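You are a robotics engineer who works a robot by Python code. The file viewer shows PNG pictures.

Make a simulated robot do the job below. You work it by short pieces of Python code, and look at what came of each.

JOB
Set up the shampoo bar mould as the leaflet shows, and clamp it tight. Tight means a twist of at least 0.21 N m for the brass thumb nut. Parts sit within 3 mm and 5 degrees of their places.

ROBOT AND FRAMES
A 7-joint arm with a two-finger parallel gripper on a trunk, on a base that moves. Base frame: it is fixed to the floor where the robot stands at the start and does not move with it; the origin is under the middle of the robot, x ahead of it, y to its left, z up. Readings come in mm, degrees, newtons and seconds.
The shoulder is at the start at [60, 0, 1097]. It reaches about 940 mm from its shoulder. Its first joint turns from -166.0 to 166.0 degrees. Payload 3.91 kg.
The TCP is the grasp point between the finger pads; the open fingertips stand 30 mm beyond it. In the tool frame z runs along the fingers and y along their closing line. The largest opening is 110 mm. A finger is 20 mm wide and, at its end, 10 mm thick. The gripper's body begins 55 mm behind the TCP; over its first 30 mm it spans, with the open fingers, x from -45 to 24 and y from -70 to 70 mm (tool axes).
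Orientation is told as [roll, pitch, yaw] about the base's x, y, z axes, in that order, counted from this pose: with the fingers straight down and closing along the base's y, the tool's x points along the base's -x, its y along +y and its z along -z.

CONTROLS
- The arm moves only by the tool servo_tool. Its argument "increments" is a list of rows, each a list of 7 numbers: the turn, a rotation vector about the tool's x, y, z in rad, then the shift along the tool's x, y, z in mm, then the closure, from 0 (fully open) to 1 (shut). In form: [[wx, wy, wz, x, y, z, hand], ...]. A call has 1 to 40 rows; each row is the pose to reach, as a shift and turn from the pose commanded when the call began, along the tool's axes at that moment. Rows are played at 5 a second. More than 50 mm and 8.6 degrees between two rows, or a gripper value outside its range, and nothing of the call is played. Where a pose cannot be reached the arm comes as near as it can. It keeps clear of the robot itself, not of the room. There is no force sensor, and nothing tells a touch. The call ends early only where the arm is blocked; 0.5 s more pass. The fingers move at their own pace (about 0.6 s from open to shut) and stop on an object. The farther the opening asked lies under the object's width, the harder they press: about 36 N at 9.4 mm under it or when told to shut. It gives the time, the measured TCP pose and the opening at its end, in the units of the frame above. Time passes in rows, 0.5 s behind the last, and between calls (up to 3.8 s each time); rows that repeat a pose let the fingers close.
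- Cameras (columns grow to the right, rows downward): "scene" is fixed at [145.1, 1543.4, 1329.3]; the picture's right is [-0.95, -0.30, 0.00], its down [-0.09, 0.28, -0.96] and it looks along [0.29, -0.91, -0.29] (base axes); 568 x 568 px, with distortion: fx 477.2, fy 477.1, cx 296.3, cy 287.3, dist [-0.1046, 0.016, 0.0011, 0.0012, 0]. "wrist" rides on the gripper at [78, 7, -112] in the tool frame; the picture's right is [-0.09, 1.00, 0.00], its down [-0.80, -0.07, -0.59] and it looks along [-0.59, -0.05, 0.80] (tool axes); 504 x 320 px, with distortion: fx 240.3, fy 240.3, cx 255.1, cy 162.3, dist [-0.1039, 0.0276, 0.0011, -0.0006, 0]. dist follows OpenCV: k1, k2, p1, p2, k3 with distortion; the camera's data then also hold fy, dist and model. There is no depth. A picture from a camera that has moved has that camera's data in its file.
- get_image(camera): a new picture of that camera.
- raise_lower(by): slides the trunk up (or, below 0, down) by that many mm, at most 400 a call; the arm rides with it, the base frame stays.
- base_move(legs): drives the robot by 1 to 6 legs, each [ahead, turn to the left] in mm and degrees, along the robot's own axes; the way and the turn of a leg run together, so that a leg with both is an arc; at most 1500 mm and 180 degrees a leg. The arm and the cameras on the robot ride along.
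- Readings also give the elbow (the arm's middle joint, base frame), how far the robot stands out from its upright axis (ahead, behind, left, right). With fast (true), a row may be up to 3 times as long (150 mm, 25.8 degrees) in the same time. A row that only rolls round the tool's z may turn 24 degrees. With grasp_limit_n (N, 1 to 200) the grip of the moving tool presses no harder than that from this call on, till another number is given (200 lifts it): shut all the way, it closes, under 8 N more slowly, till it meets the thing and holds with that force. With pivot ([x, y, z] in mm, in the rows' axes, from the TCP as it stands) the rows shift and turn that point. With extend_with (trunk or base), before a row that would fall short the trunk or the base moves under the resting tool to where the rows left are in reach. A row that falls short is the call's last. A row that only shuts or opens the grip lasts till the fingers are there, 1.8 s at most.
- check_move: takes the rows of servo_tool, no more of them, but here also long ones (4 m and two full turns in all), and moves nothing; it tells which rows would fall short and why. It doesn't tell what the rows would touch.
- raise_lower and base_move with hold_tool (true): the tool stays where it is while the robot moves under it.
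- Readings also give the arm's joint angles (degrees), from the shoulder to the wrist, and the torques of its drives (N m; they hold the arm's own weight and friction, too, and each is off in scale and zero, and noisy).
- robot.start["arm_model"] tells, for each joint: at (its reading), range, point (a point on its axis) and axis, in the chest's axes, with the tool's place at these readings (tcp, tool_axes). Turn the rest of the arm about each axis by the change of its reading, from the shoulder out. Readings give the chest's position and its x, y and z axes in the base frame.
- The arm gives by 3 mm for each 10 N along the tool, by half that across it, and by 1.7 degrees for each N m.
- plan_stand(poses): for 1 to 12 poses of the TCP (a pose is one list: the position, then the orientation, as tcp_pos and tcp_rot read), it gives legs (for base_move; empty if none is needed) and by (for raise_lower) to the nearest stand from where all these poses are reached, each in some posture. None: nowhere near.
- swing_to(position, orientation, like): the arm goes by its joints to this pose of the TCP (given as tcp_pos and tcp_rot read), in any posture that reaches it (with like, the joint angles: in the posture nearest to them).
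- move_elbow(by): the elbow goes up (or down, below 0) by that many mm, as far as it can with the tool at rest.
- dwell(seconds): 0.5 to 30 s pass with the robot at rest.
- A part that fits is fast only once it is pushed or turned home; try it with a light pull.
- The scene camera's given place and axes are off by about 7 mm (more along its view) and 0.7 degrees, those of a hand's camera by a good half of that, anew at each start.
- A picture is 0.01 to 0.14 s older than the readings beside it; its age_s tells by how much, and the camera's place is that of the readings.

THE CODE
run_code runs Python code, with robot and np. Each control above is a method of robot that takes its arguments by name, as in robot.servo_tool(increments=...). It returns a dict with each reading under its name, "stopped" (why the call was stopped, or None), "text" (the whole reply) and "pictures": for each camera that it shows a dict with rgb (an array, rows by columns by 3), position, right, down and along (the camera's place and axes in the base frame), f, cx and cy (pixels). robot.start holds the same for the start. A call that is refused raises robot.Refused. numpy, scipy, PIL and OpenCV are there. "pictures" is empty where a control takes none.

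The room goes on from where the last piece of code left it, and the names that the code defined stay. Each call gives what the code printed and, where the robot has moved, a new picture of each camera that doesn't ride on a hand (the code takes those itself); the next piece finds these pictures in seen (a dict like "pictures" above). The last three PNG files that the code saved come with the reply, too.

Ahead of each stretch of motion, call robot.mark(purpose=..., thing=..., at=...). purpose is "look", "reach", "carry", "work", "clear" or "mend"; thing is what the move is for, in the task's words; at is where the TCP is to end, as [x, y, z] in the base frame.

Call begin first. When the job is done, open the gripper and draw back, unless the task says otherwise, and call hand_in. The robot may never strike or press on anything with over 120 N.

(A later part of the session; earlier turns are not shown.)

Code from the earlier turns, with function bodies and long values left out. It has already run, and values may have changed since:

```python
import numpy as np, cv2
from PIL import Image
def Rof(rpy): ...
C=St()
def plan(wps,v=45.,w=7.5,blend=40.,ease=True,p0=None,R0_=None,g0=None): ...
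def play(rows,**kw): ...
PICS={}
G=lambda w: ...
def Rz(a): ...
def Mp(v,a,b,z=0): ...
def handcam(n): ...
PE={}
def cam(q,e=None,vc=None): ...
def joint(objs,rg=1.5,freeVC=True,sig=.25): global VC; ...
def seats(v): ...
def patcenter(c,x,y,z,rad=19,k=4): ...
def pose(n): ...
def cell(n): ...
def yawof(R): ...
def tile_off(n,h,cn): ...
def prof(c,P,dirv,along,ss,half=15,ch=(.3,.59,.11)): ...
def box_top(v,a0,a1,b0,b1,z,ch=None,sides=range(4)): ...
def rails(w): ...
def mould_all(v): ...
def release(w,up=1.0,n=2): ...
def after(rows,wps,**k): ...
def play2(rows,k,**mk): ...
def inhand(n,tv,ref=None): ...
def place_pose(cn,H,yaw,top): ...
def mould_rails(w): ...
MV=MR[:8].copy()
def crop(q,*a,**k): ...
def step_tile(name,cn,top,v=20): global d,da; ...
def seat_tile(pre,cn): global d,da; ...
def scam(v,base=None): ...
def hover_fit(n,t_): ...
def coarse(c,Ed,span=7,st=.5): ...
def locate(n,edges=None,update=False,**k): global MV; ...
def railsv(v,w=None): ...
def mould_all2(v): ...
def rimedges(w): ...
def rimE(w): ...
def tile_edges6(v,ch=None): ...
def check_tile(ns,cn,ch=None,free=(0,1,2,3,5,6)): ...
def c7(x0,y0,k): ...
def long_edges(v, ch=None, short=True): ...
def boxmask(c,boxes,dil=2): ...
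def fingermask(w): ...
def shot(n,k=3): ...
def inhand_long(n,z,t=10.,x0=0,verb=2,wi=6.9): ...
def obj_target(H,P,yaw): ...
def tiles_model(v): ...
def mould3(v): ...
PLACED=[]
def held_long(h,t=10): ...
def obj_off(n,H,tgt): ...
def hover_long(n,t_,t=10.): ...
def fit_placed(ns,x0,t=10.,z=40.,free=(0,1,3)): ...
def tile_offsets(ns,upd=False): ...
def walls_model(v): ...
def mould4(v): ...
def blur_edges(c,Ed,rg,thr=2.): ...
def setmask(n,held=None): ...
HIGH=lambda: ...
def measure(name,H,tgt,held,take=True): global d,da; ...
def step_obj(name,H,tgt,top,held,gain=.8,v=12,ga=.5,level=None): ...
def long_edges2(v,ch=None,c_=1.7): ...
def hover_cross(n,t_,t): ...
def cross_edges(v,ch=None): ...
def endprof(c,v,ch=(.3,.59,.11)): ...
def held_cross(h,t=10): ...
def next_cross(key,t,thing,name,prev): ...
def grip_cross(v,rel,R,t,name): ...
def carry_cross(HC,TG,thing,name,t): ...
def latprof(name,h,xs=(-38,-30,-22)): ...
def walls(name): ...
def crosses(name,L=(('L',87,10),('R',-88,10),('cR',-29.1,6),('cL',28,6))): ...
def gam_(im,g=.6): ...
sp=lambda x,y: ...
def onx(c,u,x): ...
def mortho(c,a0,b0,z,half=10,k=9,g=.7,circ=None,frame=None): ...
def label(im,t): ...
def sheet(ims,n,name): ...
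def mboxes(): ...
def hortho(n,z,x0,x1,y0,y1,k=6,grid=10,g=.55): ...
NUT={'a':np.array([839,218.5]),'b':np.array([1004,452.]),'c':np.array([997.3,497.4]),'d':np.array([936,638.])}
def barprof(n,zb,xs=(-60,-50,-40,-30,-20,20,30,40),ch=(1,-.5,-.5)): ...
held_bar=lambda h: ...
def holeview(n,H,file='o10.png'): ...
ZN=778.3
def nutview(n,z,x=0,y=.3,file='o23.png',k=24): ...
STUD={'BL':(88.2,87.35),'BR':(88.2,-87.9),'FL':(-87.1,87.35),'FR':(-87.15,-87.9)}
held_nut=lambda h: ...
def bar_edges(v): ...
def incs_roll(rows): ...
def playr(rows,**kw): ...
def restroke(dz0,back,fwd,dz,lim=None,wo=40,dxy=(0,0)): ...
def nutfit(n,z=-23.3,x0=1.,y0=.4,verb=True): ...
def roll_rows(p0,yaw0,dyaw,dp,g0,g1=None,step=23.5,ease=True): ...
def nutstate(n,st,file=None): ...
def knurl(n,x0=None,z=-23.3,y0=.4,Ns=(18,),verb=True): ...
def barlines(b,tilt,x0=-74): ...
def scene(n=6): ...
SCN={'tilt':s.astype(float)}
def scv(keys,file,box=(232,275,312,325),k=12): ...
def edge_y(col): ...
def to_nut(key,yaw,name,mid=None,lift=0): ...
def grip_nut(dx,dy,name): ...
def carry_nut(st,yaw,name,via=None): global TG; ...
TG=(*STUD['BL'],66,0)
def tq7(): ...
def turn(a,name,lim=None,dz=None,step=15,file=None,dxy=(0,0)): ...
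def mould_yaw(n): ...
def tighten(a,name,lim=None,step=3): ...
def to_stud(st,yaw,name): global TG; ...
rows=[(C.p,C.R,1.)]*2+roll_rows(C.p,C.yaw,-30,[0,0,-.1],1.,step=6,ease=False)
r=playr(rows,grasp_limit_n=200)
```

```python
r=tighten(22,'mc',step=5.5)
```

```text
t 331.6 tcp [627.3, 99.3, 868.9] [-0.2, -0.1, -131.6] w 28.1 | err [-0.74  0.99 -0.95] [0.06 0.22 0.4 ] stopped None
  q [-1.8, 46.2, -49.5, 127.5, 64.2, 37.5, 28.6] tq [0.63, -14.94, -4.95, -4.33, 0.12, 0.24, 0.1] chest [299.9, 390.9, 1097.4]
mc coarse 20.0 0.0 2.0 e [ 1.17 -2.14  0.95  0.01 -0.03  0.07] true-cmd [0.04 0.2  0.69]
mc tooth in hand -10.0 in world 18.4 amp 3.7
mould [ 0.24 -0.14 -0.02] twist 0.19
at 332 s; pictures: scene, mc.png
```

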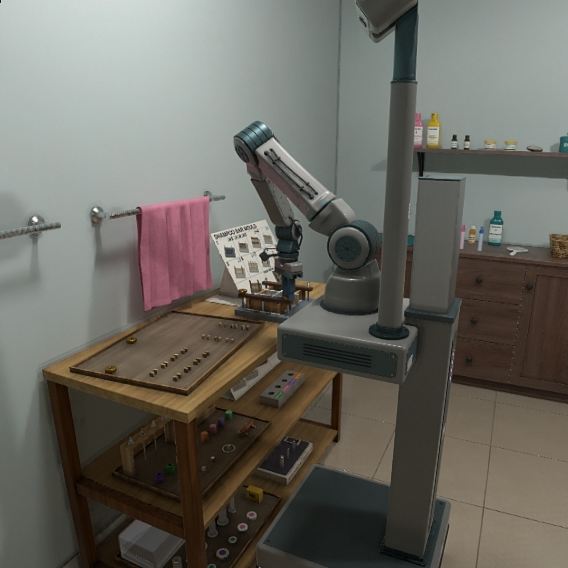

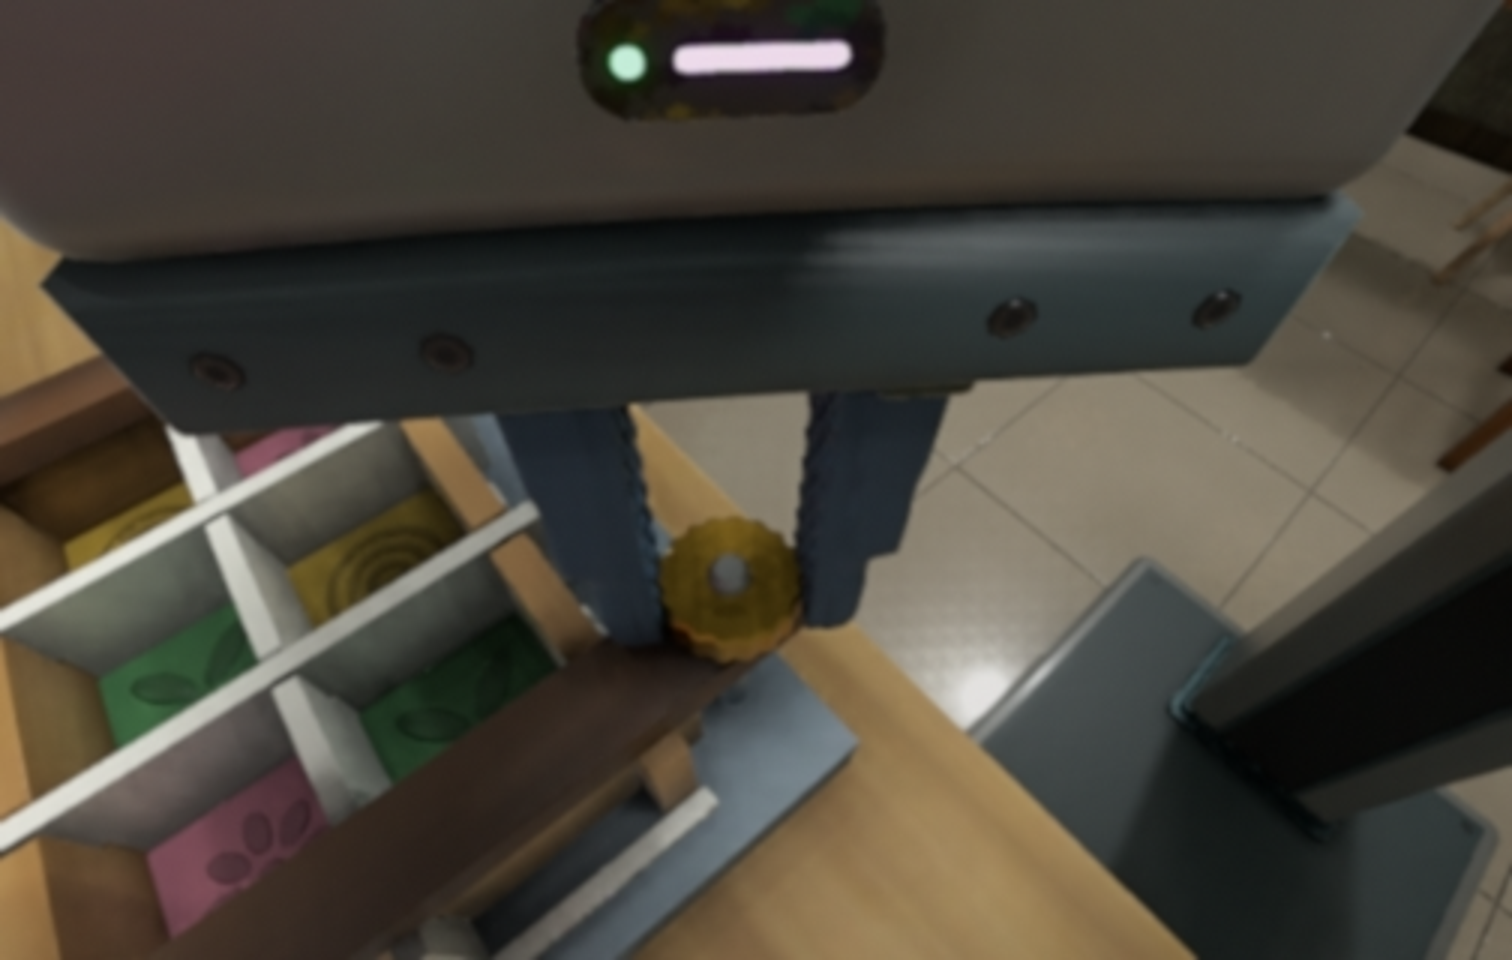

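```python
r=tighten(16,'md',step=4)
```

```text
t 332.8 tcp [627.1, 99.5, 868.8] [0.0, -0.1, -147.7] w 28.1 | err [-0.94  1.19 -1.05] [-0.05  0.08  0.3 ] stopped None
  q [-3.4, 47.8, -51.8, 127.4, 66.1, 39.5, 43.3] tq [1.16, -14.68, -6.3, -4.71, 0.47, -0.64, 0.11] chest [299.8, 391.1, 1097.4]
md coarse 16.1 -1.5 2.0 e [ 1.42 -2.52  0.16  0.05  0.02  0.01] true-cmd [0.22 0.16 0.27]
md tooth in hand 9.7 in world 2.1 amp 3.8
mould [ 0.37 -0.16  0.24] twist 0.2
at 333 s; pictures: scene, md.png
```

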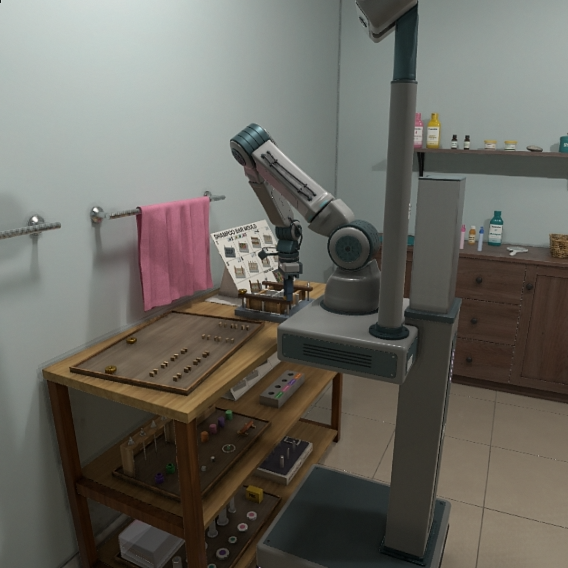

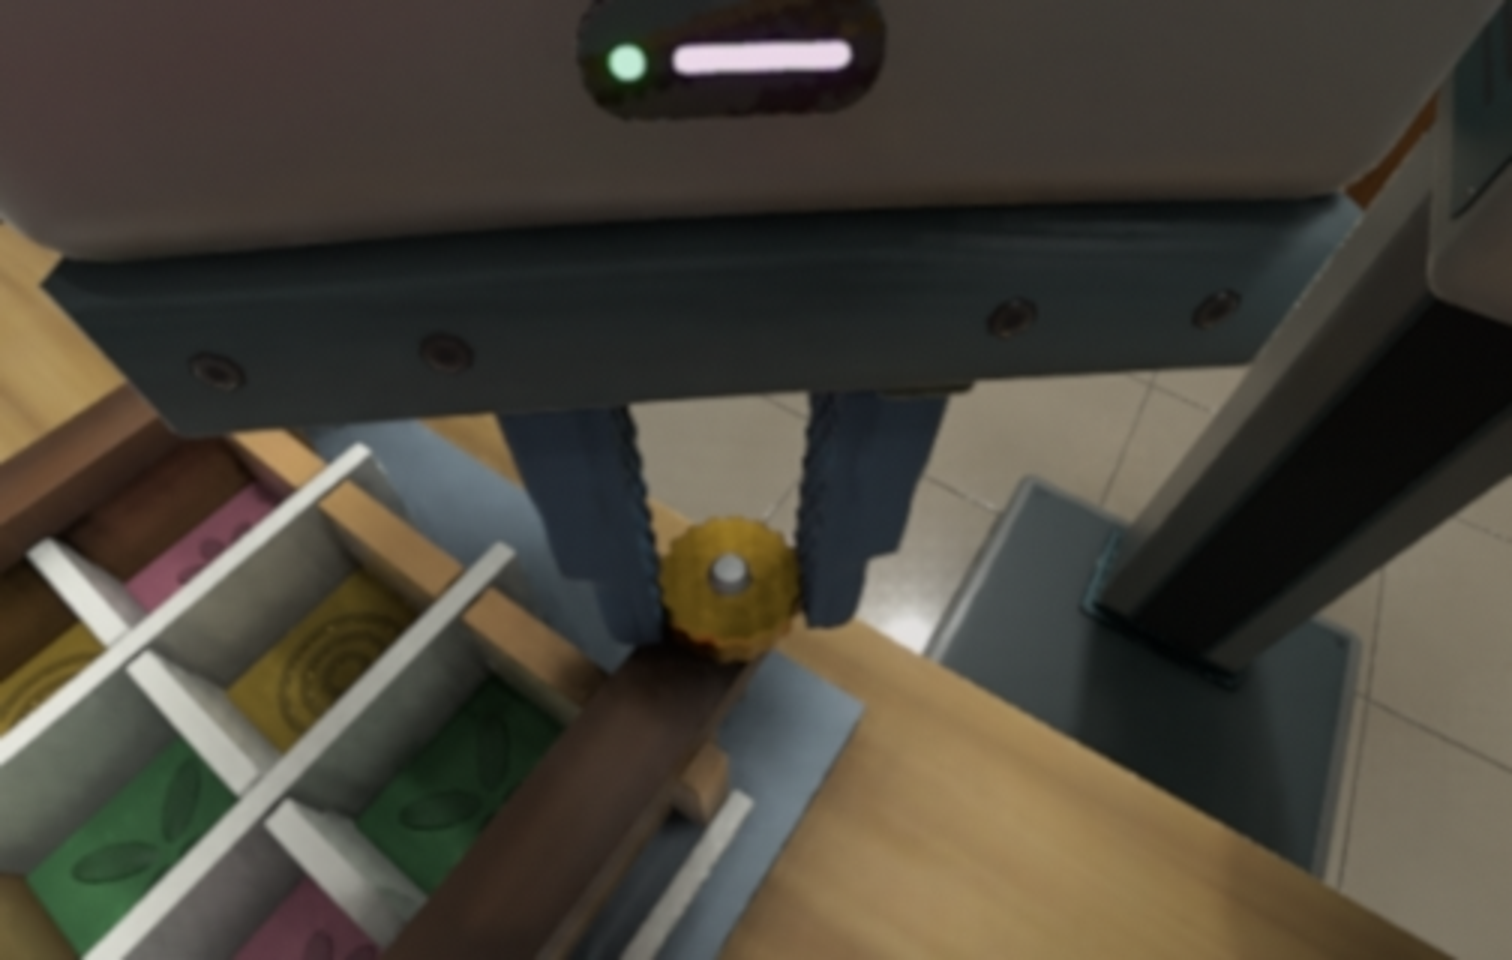

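```python
r=tighten(20,'me',step=5)
```

```text
t 334.0 tcp [627.0, 99.8, 868.8] [-0.1, -0.1, -167.6] w 28.1 | err [-1.04  1.49 -1.05] [0.08 0.12 0.4 ] stopped None
  q [-5.7, 50.1, -55.0, 127.5, 68.8, 42.4, 61.4] tq [-0.07, -14.97, -6.58, -4.32, 0.51, -0.62, 0.12] chest [299.9, 391.2, 1097.4]
me coarse 8.8 -1.0 2.5 e [ 0.89 -2.65  0.32  0.09 -0.    0.01] true-cmd [0.43 0.16 0.35]
me tooth in hand 9.2 in world 1.6 amp 3.7
mould [ 0.16 -0.1   0.06] twist 0.21
at 334 s; pictures: scene, me.png
```

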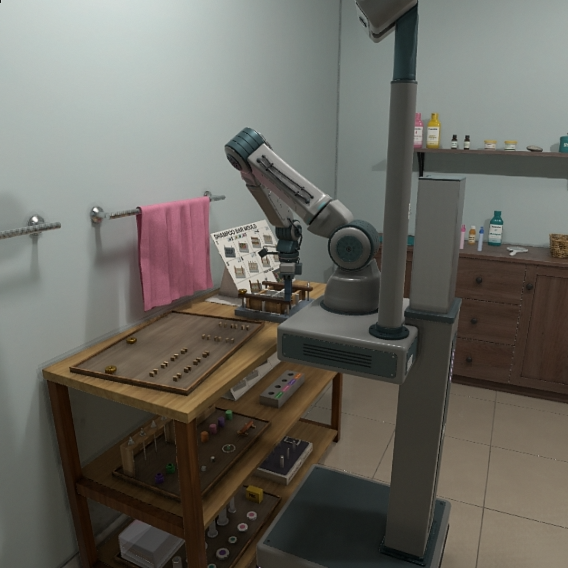

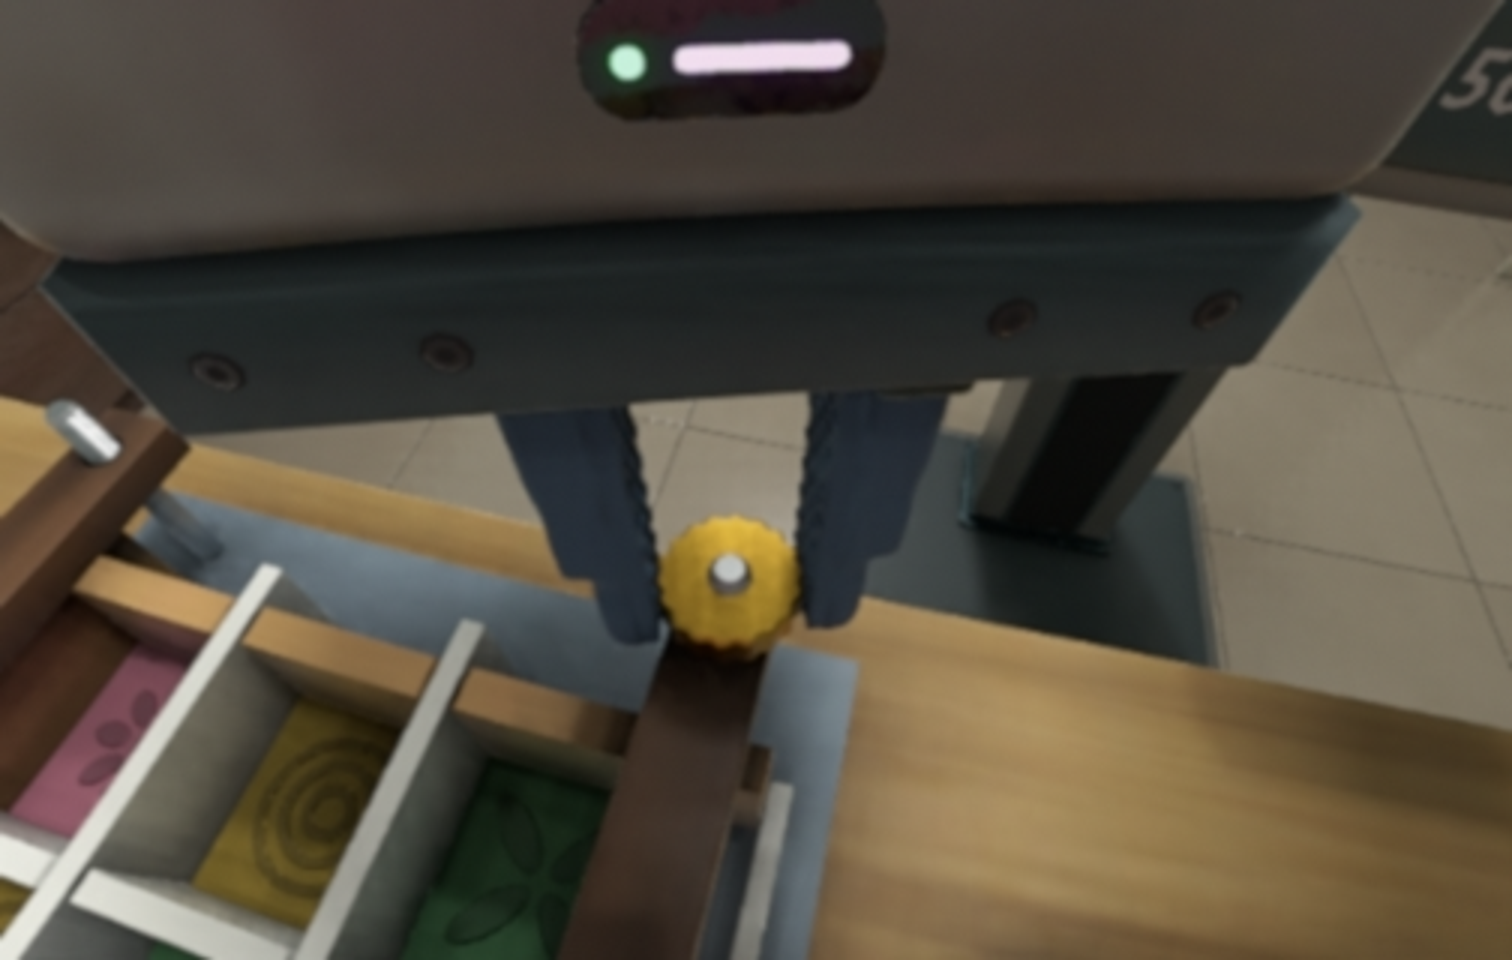

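```python
r=tighten(15,'mf',step=5);SCN['d1']=scene();scv(['c1','d1'],'o48.png')
```

```text
t 334.9 tcp [627.1, 98.9, 869.4] [-0.2, -0.1, 177.5] w 28.1 | err [-0.94  0.59 -0.45] [0.2  0.09 0.5 ] stopped None
  q [-6.8, 51.5, -56.7, 127.4, 70.0, 44.2, 75.4] tq [2.05, -15.96, -7.75, -6.11, 0.57, -0.52, 0.1] chest [299.9, 391.3, 1097.3]
mf coarse 6.5 -1.0 1.5 e [ 0.88 -1.96  1.11  0.03 -0.01  0.07] true-cmd [0.71 0.28 0.5 ]
mf tooth in hand 9.2 in world 6.7 amp 3.9
mould [ 0.08 -0.29 -0.18] twist 0.19
at 335 s; pictures: scene, mf.png, o48.png
```

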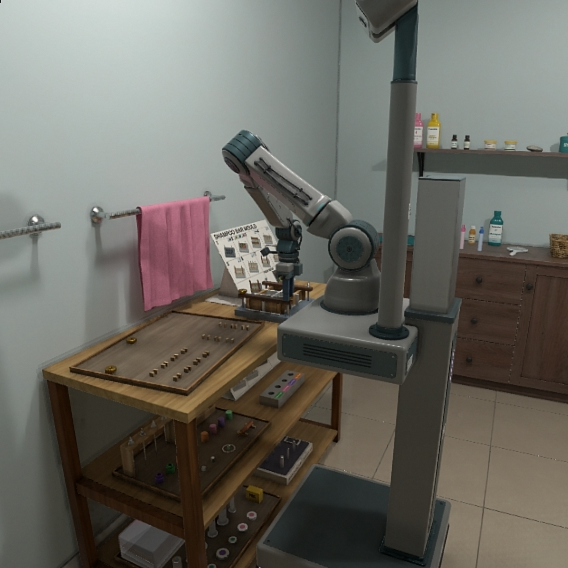

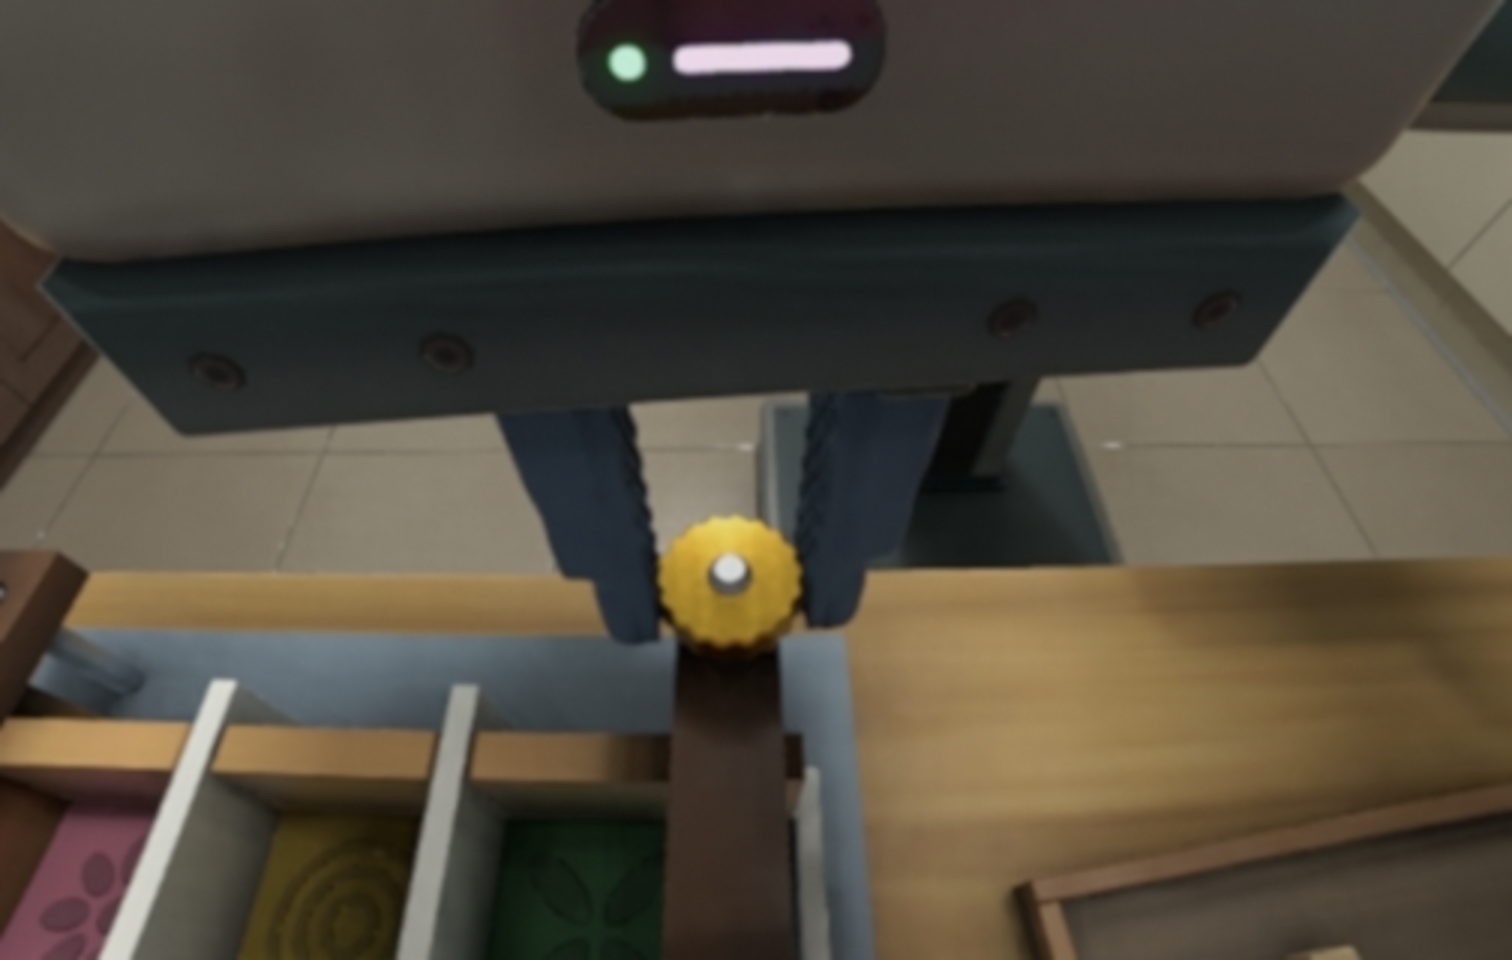

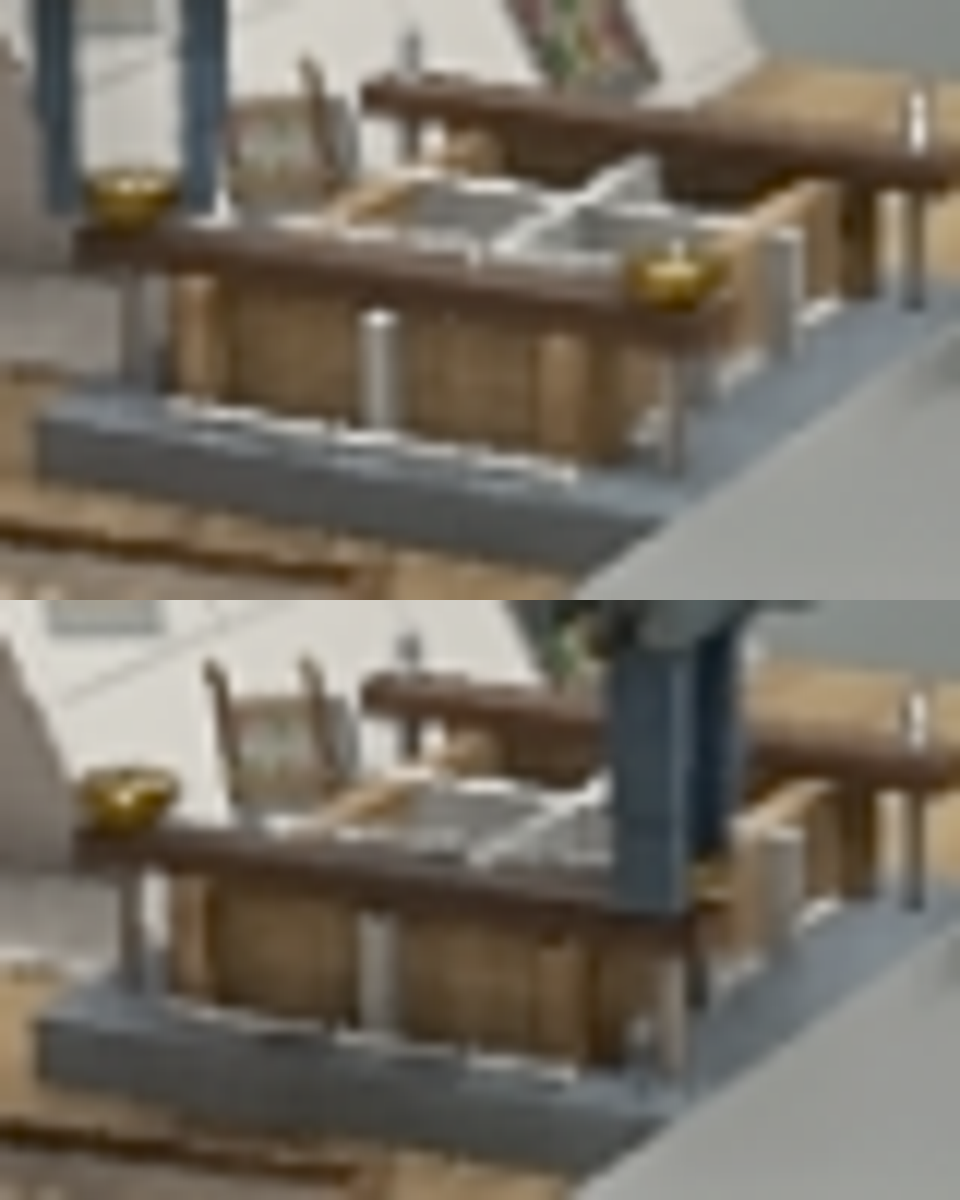

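```python
r=tighten(25,'mg',step=6.5)
```

```text
t 336.0 tcp [627.5, 98.9, 869.4] [-0.3, -0.1, 152.6] w 28.1 | err [-0.54  0.59 -0.45] [ 0.31 -0.05  0.6 ] stopped None
  q [-8.9, 53.9, -59.9, 127.5, 72.4, 47.4, 98.8] tq [1.94, -15.87, -8.94, -4.07, 0.42, -0.7, 0.24] chest [299.3, 391.2, 1096.4]
mg coarse 1.9 -0.5 2.0 e [ 0.44 -2.    0.3   0.    0.02  0.03] true-cmd [0.82 0.1  0.32]
mg tooth in hand 9.6 in world 2.1 amp 4.1
mould [ 0.75 -0.63 -0.33] twist 0.33
at 336 s; pictures: scene, mg.png
```

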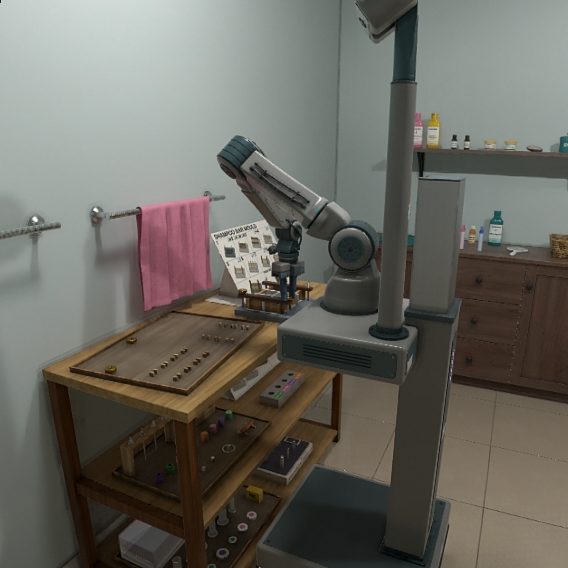

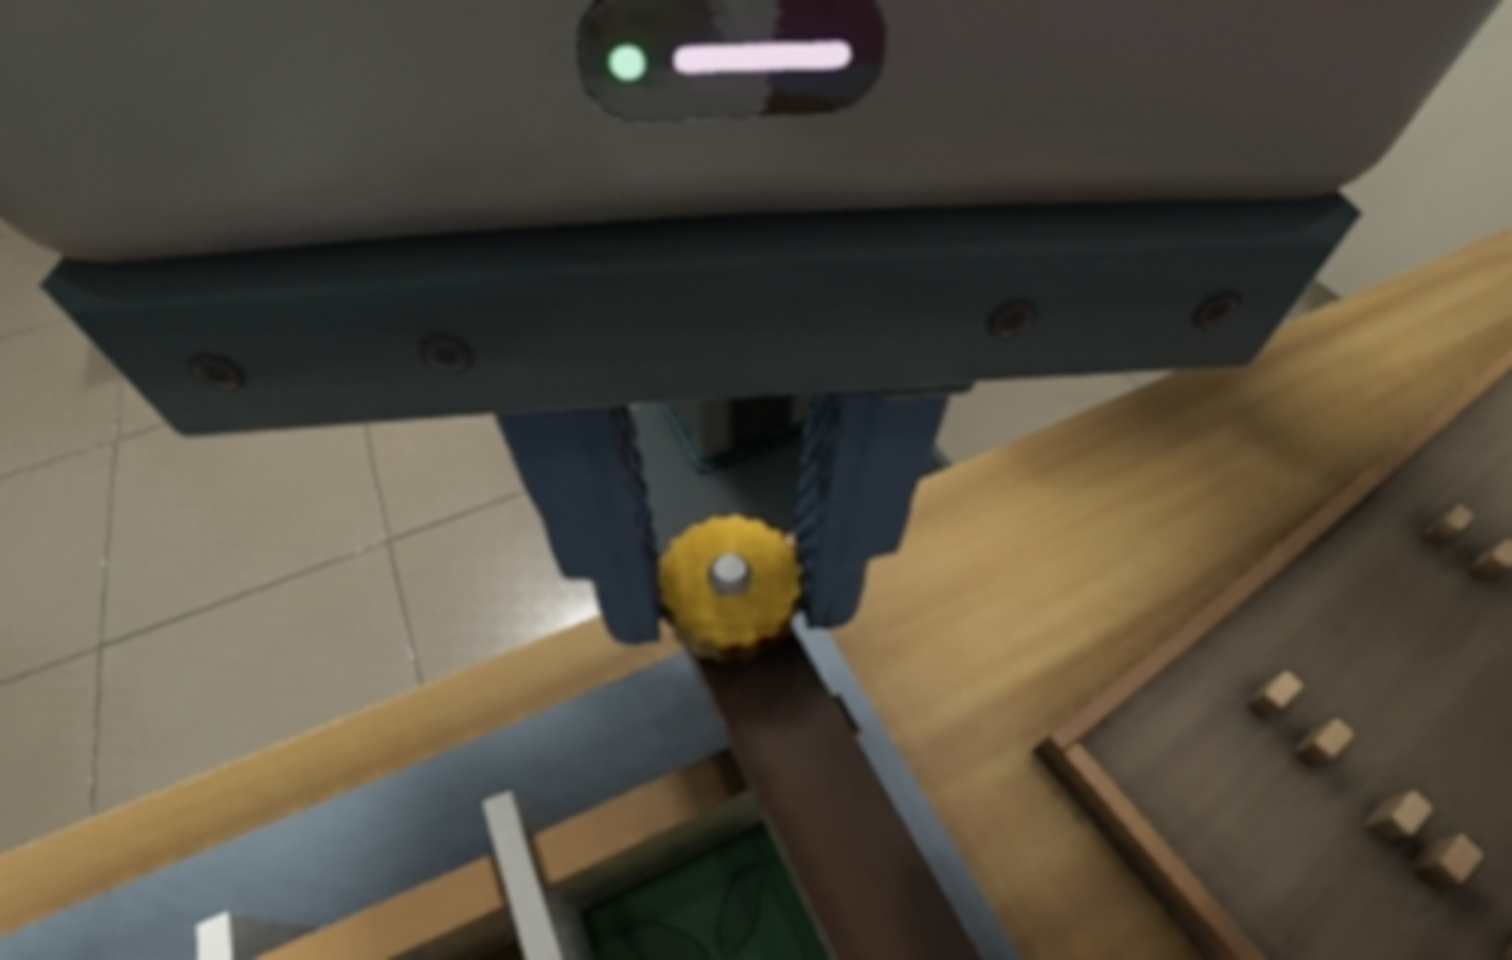

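```python
r=tighten(18,'mh',step=4.5)
```

```text
t 337.1 tcp [626.8, 99.8, 869.4] [-0.2, -0.2, 134.6] w 28.1 | err [-1.24  1.49 -0.45] [ 0.28 -0.    0.6 ] stopped None
  q [-10.3, 56.1, -61.9, 127.4, 74.2, 49.8, 115.7] tq [1.22, -14.59, -9.03, -4.85, 0.73, -0.86, 0.2] chest [299.3, 389.8, 1097.4]
mh coarse 0.9 -2.5 -1.0 e [ 2.5  1.  -0.   0.   0.  -0. ] true-cmd [ 3.18  3.1  -0.27]
Traceback (most recent call last):
  File "code175", line 3, in tighten
    r=playr(rows,**({} if lim is None else dict(grasp_limit_n=lim)));C.yaw-=a;shot(name);m=mould_yaw(name);knurl(name)
                                                                                           ~~~~~~~~~^^^^^^
  File "code174", line 3, in mould_yaw
    v=fitmodel([c],lambda v:mould_edges(v,[])+railsv(v),MV,(0,1,3),verb=False,thr=3);return v[[0,1,3]]-MV[[0,1,3]]
  File "code23", line 27, in fitmodel
    o=least_squares(res,v[free],loss='cauchy',f_scale=.3);v[free]=o.x
  File "code23", line 26, in res
    return np.concatenate(r_)
           ~~~~~~~~~~~~~~^^^^
ValueError: need at least one array to concatenate
at 337 s; pictures: scene, mh.png
```

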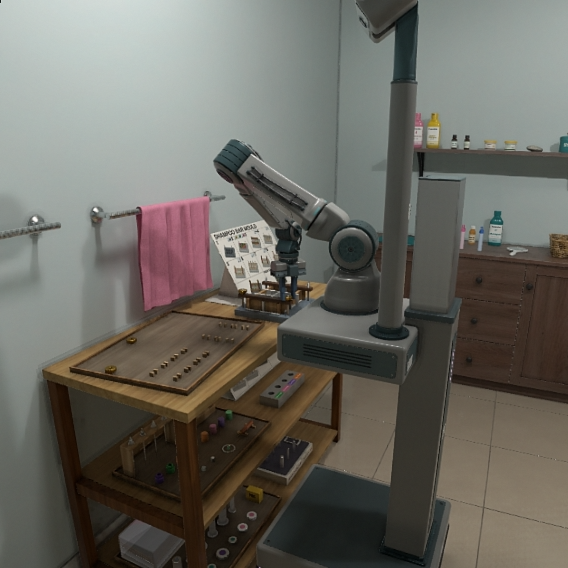

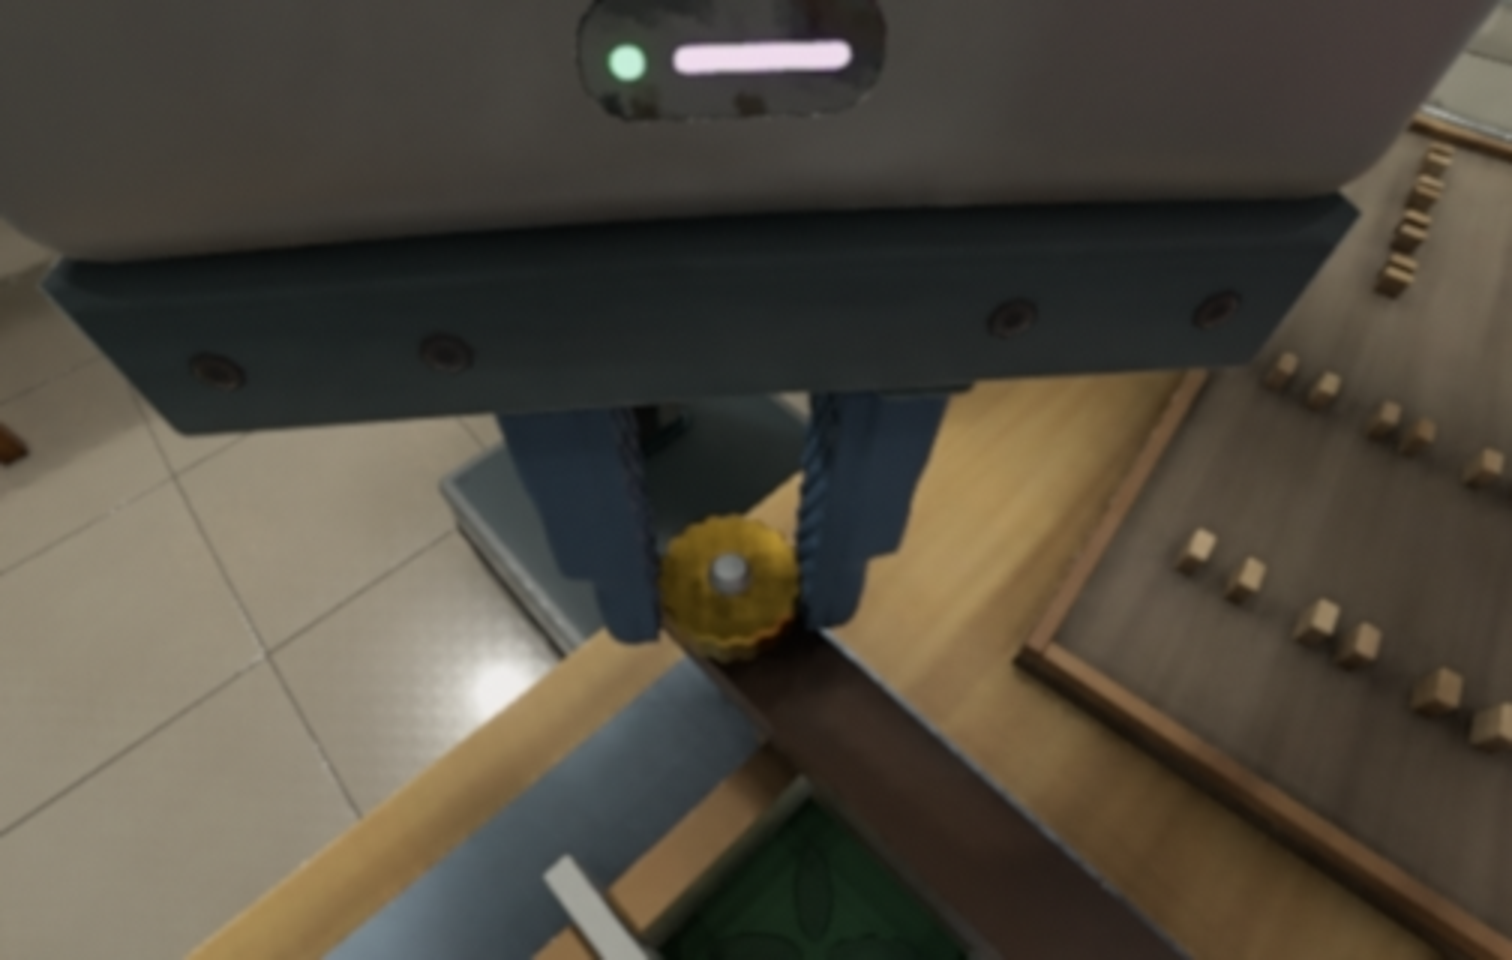

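```python
PE['mh']=np.zeros(6);knurl('mh')
def tighten(a,name,lim=None,step=5):
    rows=roll_rows(C.p,C.yaw,-a,[0,0,-a/360*1.25],1.,step=step,ease=False)
    r=playr(rows,**({} if lim is None else dict(grasp_limit_n=lim)));C.yaw-=a;shot(name)
    try: print('mould',mould_yaw(name))
    except Exception as e: PE[name]=np.zeros(6)
    knurl(name);print('twist',round(r['joint torques'][6]+.09,2));return r
r=tighten(35,'mi',step=6)
```

```text
mh tooth in hand -8.5 in world 6.1 amp 2.2
t 338.6 tcp [627.0, 98.1, 870.0] [-0.3, -0.1, 99.3] w 28.9 | err [-1.04 -0.21  0.27] [ 0.15 -0.28  0.3 ] stopped None
  q [-12.0, 59.1, -65.0, 127.4, 76.8, 53.4, 149.6] tq [2.43, -13.49, -8.41, -2.18, -0.45, -0.81, 0.07] chest [298.7, 391.4, 1095.3]
mi coarse 5.2 1.0 2.0 e [ 0.18 -2.08 -0.9   0.01  0.04  0.03] true-cmd [ 0.99 -1.65 -0.47]
mould [1.45 0.79 1.31]
mi tooth in hand 6.6 in world 5.9 amp 5.5
twist 0.16
at 339 s; pictures: scene, mi.png
```

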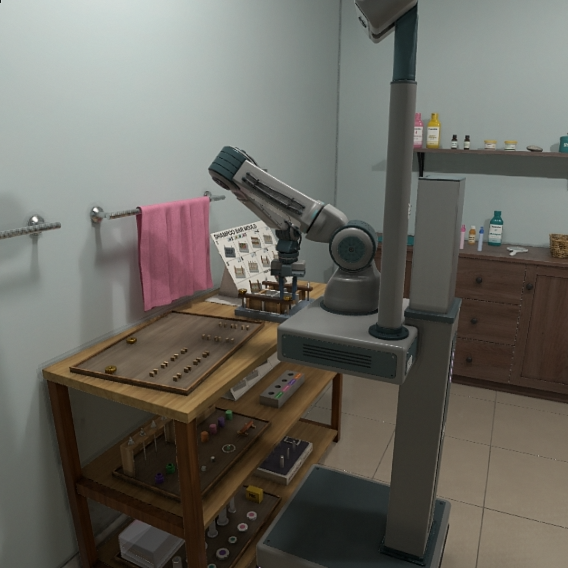

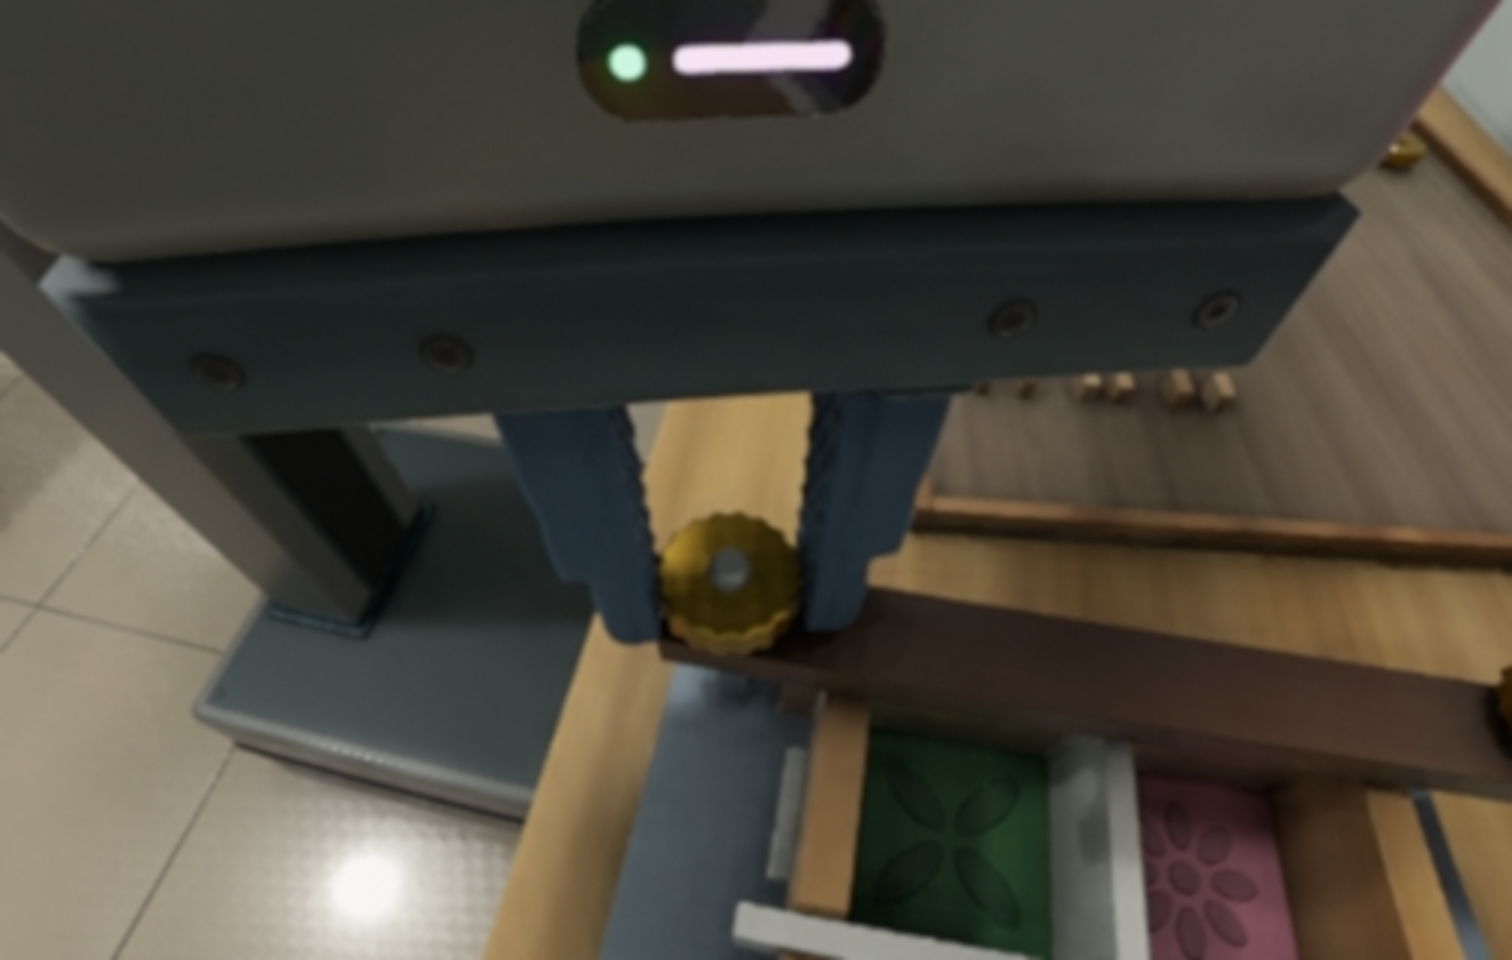

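```python
def to_nut(key,yaw,name,lift=0,wmax=7.2):
    p1=C.p+[0,0,lift];rows=[(p1,C.R,G(42))]
    g_=NUT[key];dy=yaw-C.yaw;top=max(p1[2]+32,902)
    path=plan([(p1+[0,0,14],None,None,20),([p1[0]+4,p1[1]+6,top],None,None,30),([g_[0]-50,g_[1]-20,top-10],None,None),([g_[0],g_[1],855],None,None),([g_[0],g_[1],820],None,None,25)],p0=p1,R0_=C.R,g0=G(42))
    n=len(path);need=int(np.ceil(abs(dy)/wmax))+4
    if need>n:
        P=np.array([p1]+[q[0] for q in path]);s=np.r_[np.arange(3),np.linspace(3,n-3,need-4),np.arange(n-2,n+1)]
        path=[(np.array([np.interp(x,np.arange(n+1),P[:,j]) for j in range(3)]),None,None) for x in s[1:]];n=len(path)
    w=np.ones(n);w[0]=0;w[1]=.5;w[-2:]=0;w[-3]=.6;f=np.cumsum(w)/w.sum()
    rows+=[(q[0],Rof([0,0,C.yaw+dy*s]),G(42)) for q,s in zip(path,f)]
    print(len(rows),'rows, max turn',np.abs(np.diff(f)*dy).max().round(1))
    t_=robot.check_move(increments=incs_roll(rows))['text'];print(t_);assert 'every row' in t_
    robot.mark(purpose='clear',thing='brass thumb nut',at=(C.p+[0,0,35]).tolist())
    robot.mark(purpose='reach',thing='brass thumb nut',at=[g_[0],g_[1],802])
    playr(rows);C.yaw=yaw;shot(name)
    R,t=pose(name);print(t,C.p,yawof(R))
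    Image.fromarray(hortho(name,ZN-t[2],-40,40,-40,40,12)).save('n_'+name+'.png');return R,t
print(C.yaw);NUT['b']=np.array([1004.3,453.5])
try: R,t=to_nut('b',-50,'na',wmax=14)
except robot.Refused as e:
    print('refused',e);R,t=to_nut('b',-75,'na',wmax=7.8)
```

```text
-261
22 rows, max turn 12.3
every row is in reach
refused row 4 steps farther than a row can; nothing moved
30 rows, max turn 7.4
every row is in reach
t 345.2 tcp [1004.7, 452.7, 819.3] [-0.2, 0.0, -74.9] w 41.8 | err [ 0.4 -0.8 -0.7] [-0.05  0.19  0.1 ] stopped None
  q [-30.8, 69.8, -34.6, 65.9, 40.1, 55.6, 59.8] tq [0.66, -25.15, -4.2, -5.8, -0.03, -0.06, -0.16] chest [299.3, 390.4, 1095.1]
[1003.78  453.39  819.24] [1004.3  453.5  820. ] -74.98277281336192
at 345 s; pictures: scene, na.png, n_na.png
```

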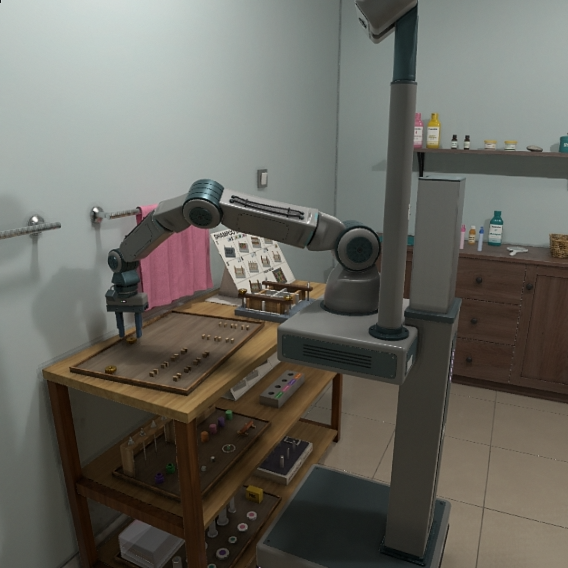

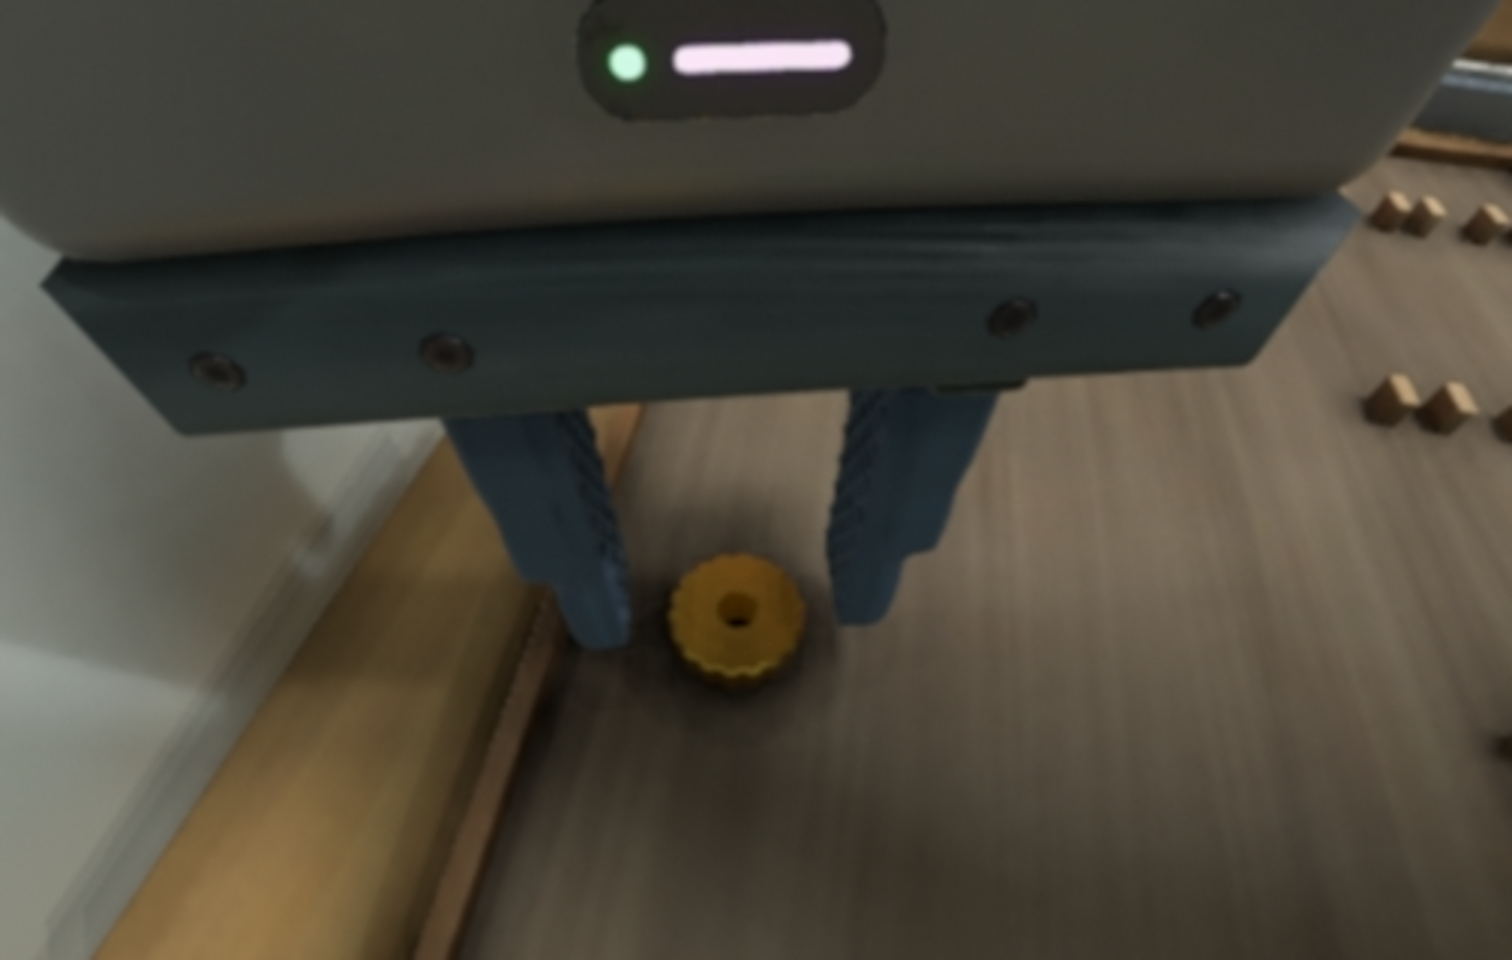

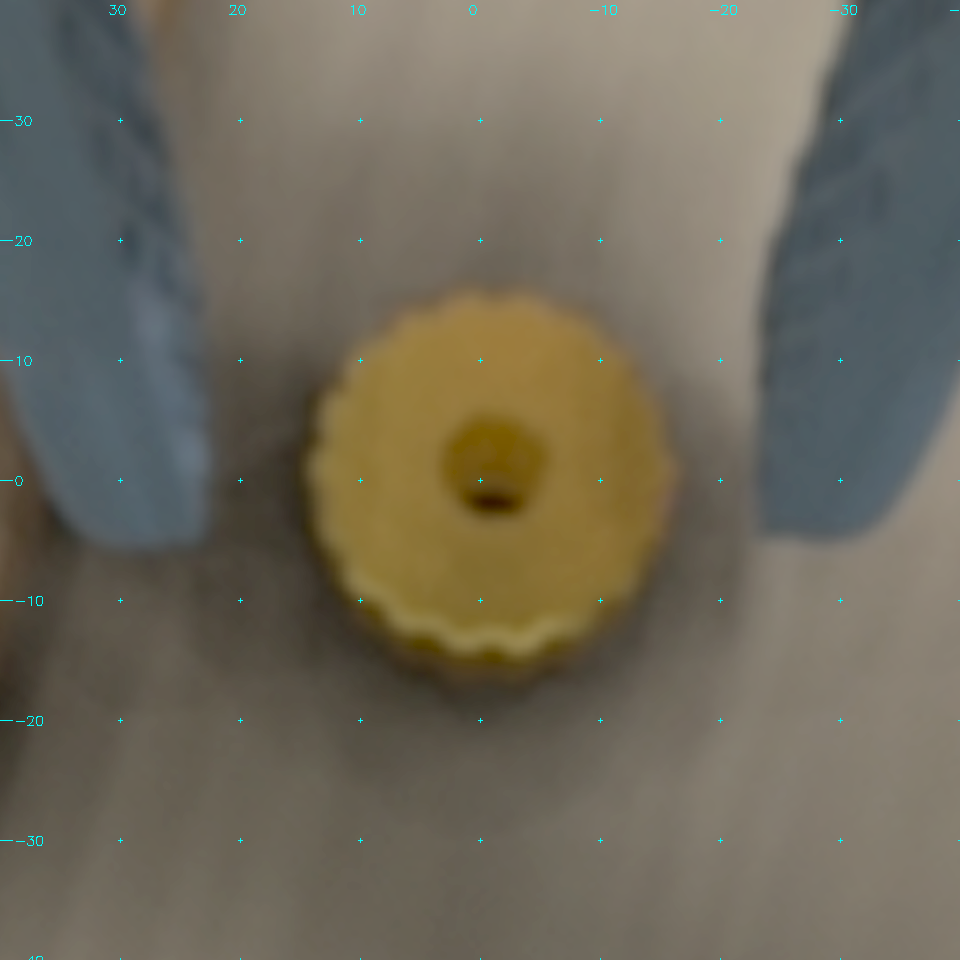

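```python
import inspect
print(PLACED[-4:])
print(C.last['text'])
shot('na2')
nutview('na2',ZN-820,0,.4,'chk_na2.png',16)
Image.fromarray(PICS['na2']['rgb'] if 'rgb' in PICS['na2'] else handcam('na2')['rgb']).resize((1260,800)).save('w_na2.png')
```

```text
[((0, 87.5, 46.3), (102, 11, 6)), ((0.5, -88, 46.3), (102, 11, 6)), ((-87.1, 87.35, 59), (15, 15, 7)), ((88.0, 87.5, 59), (15, 15, 7))]
t: 345.2
tcp_pos: [1004.7, 452.7, 819.3]
tcp_rot: [-0.2, 0.0, -74.9]
grip_width: 41.8
joint angles: [-30.8, 69.8, -34.6, 65.9, 40.1, 55.6, 59.8]
joint torques: [0.66, -25.15, -4.2, -5.8, -0.03, -0.06, -0.16]
elbow: [704.4, 509.8, 1200.1]
joints allow a turn about the tool's z of: [120.0, -280.0]
trunk travel left (down, up): [-542.0, 68.0]
robot x, y, heading: [302.4, 393.2, -7.2]
stands out: [753.0, 254.0, 263.0, 258.0]
chest position: [299.3, 390.4, 1095.1]
chest axes: [[0.9923, -0.1241, -0.0002], [0.1241, 0.9923, -0.0001], [0.0002, 0.0001, 1.0]]
at 345 s; pictures: na2.png, chk_na2.png, w_na2.png
```

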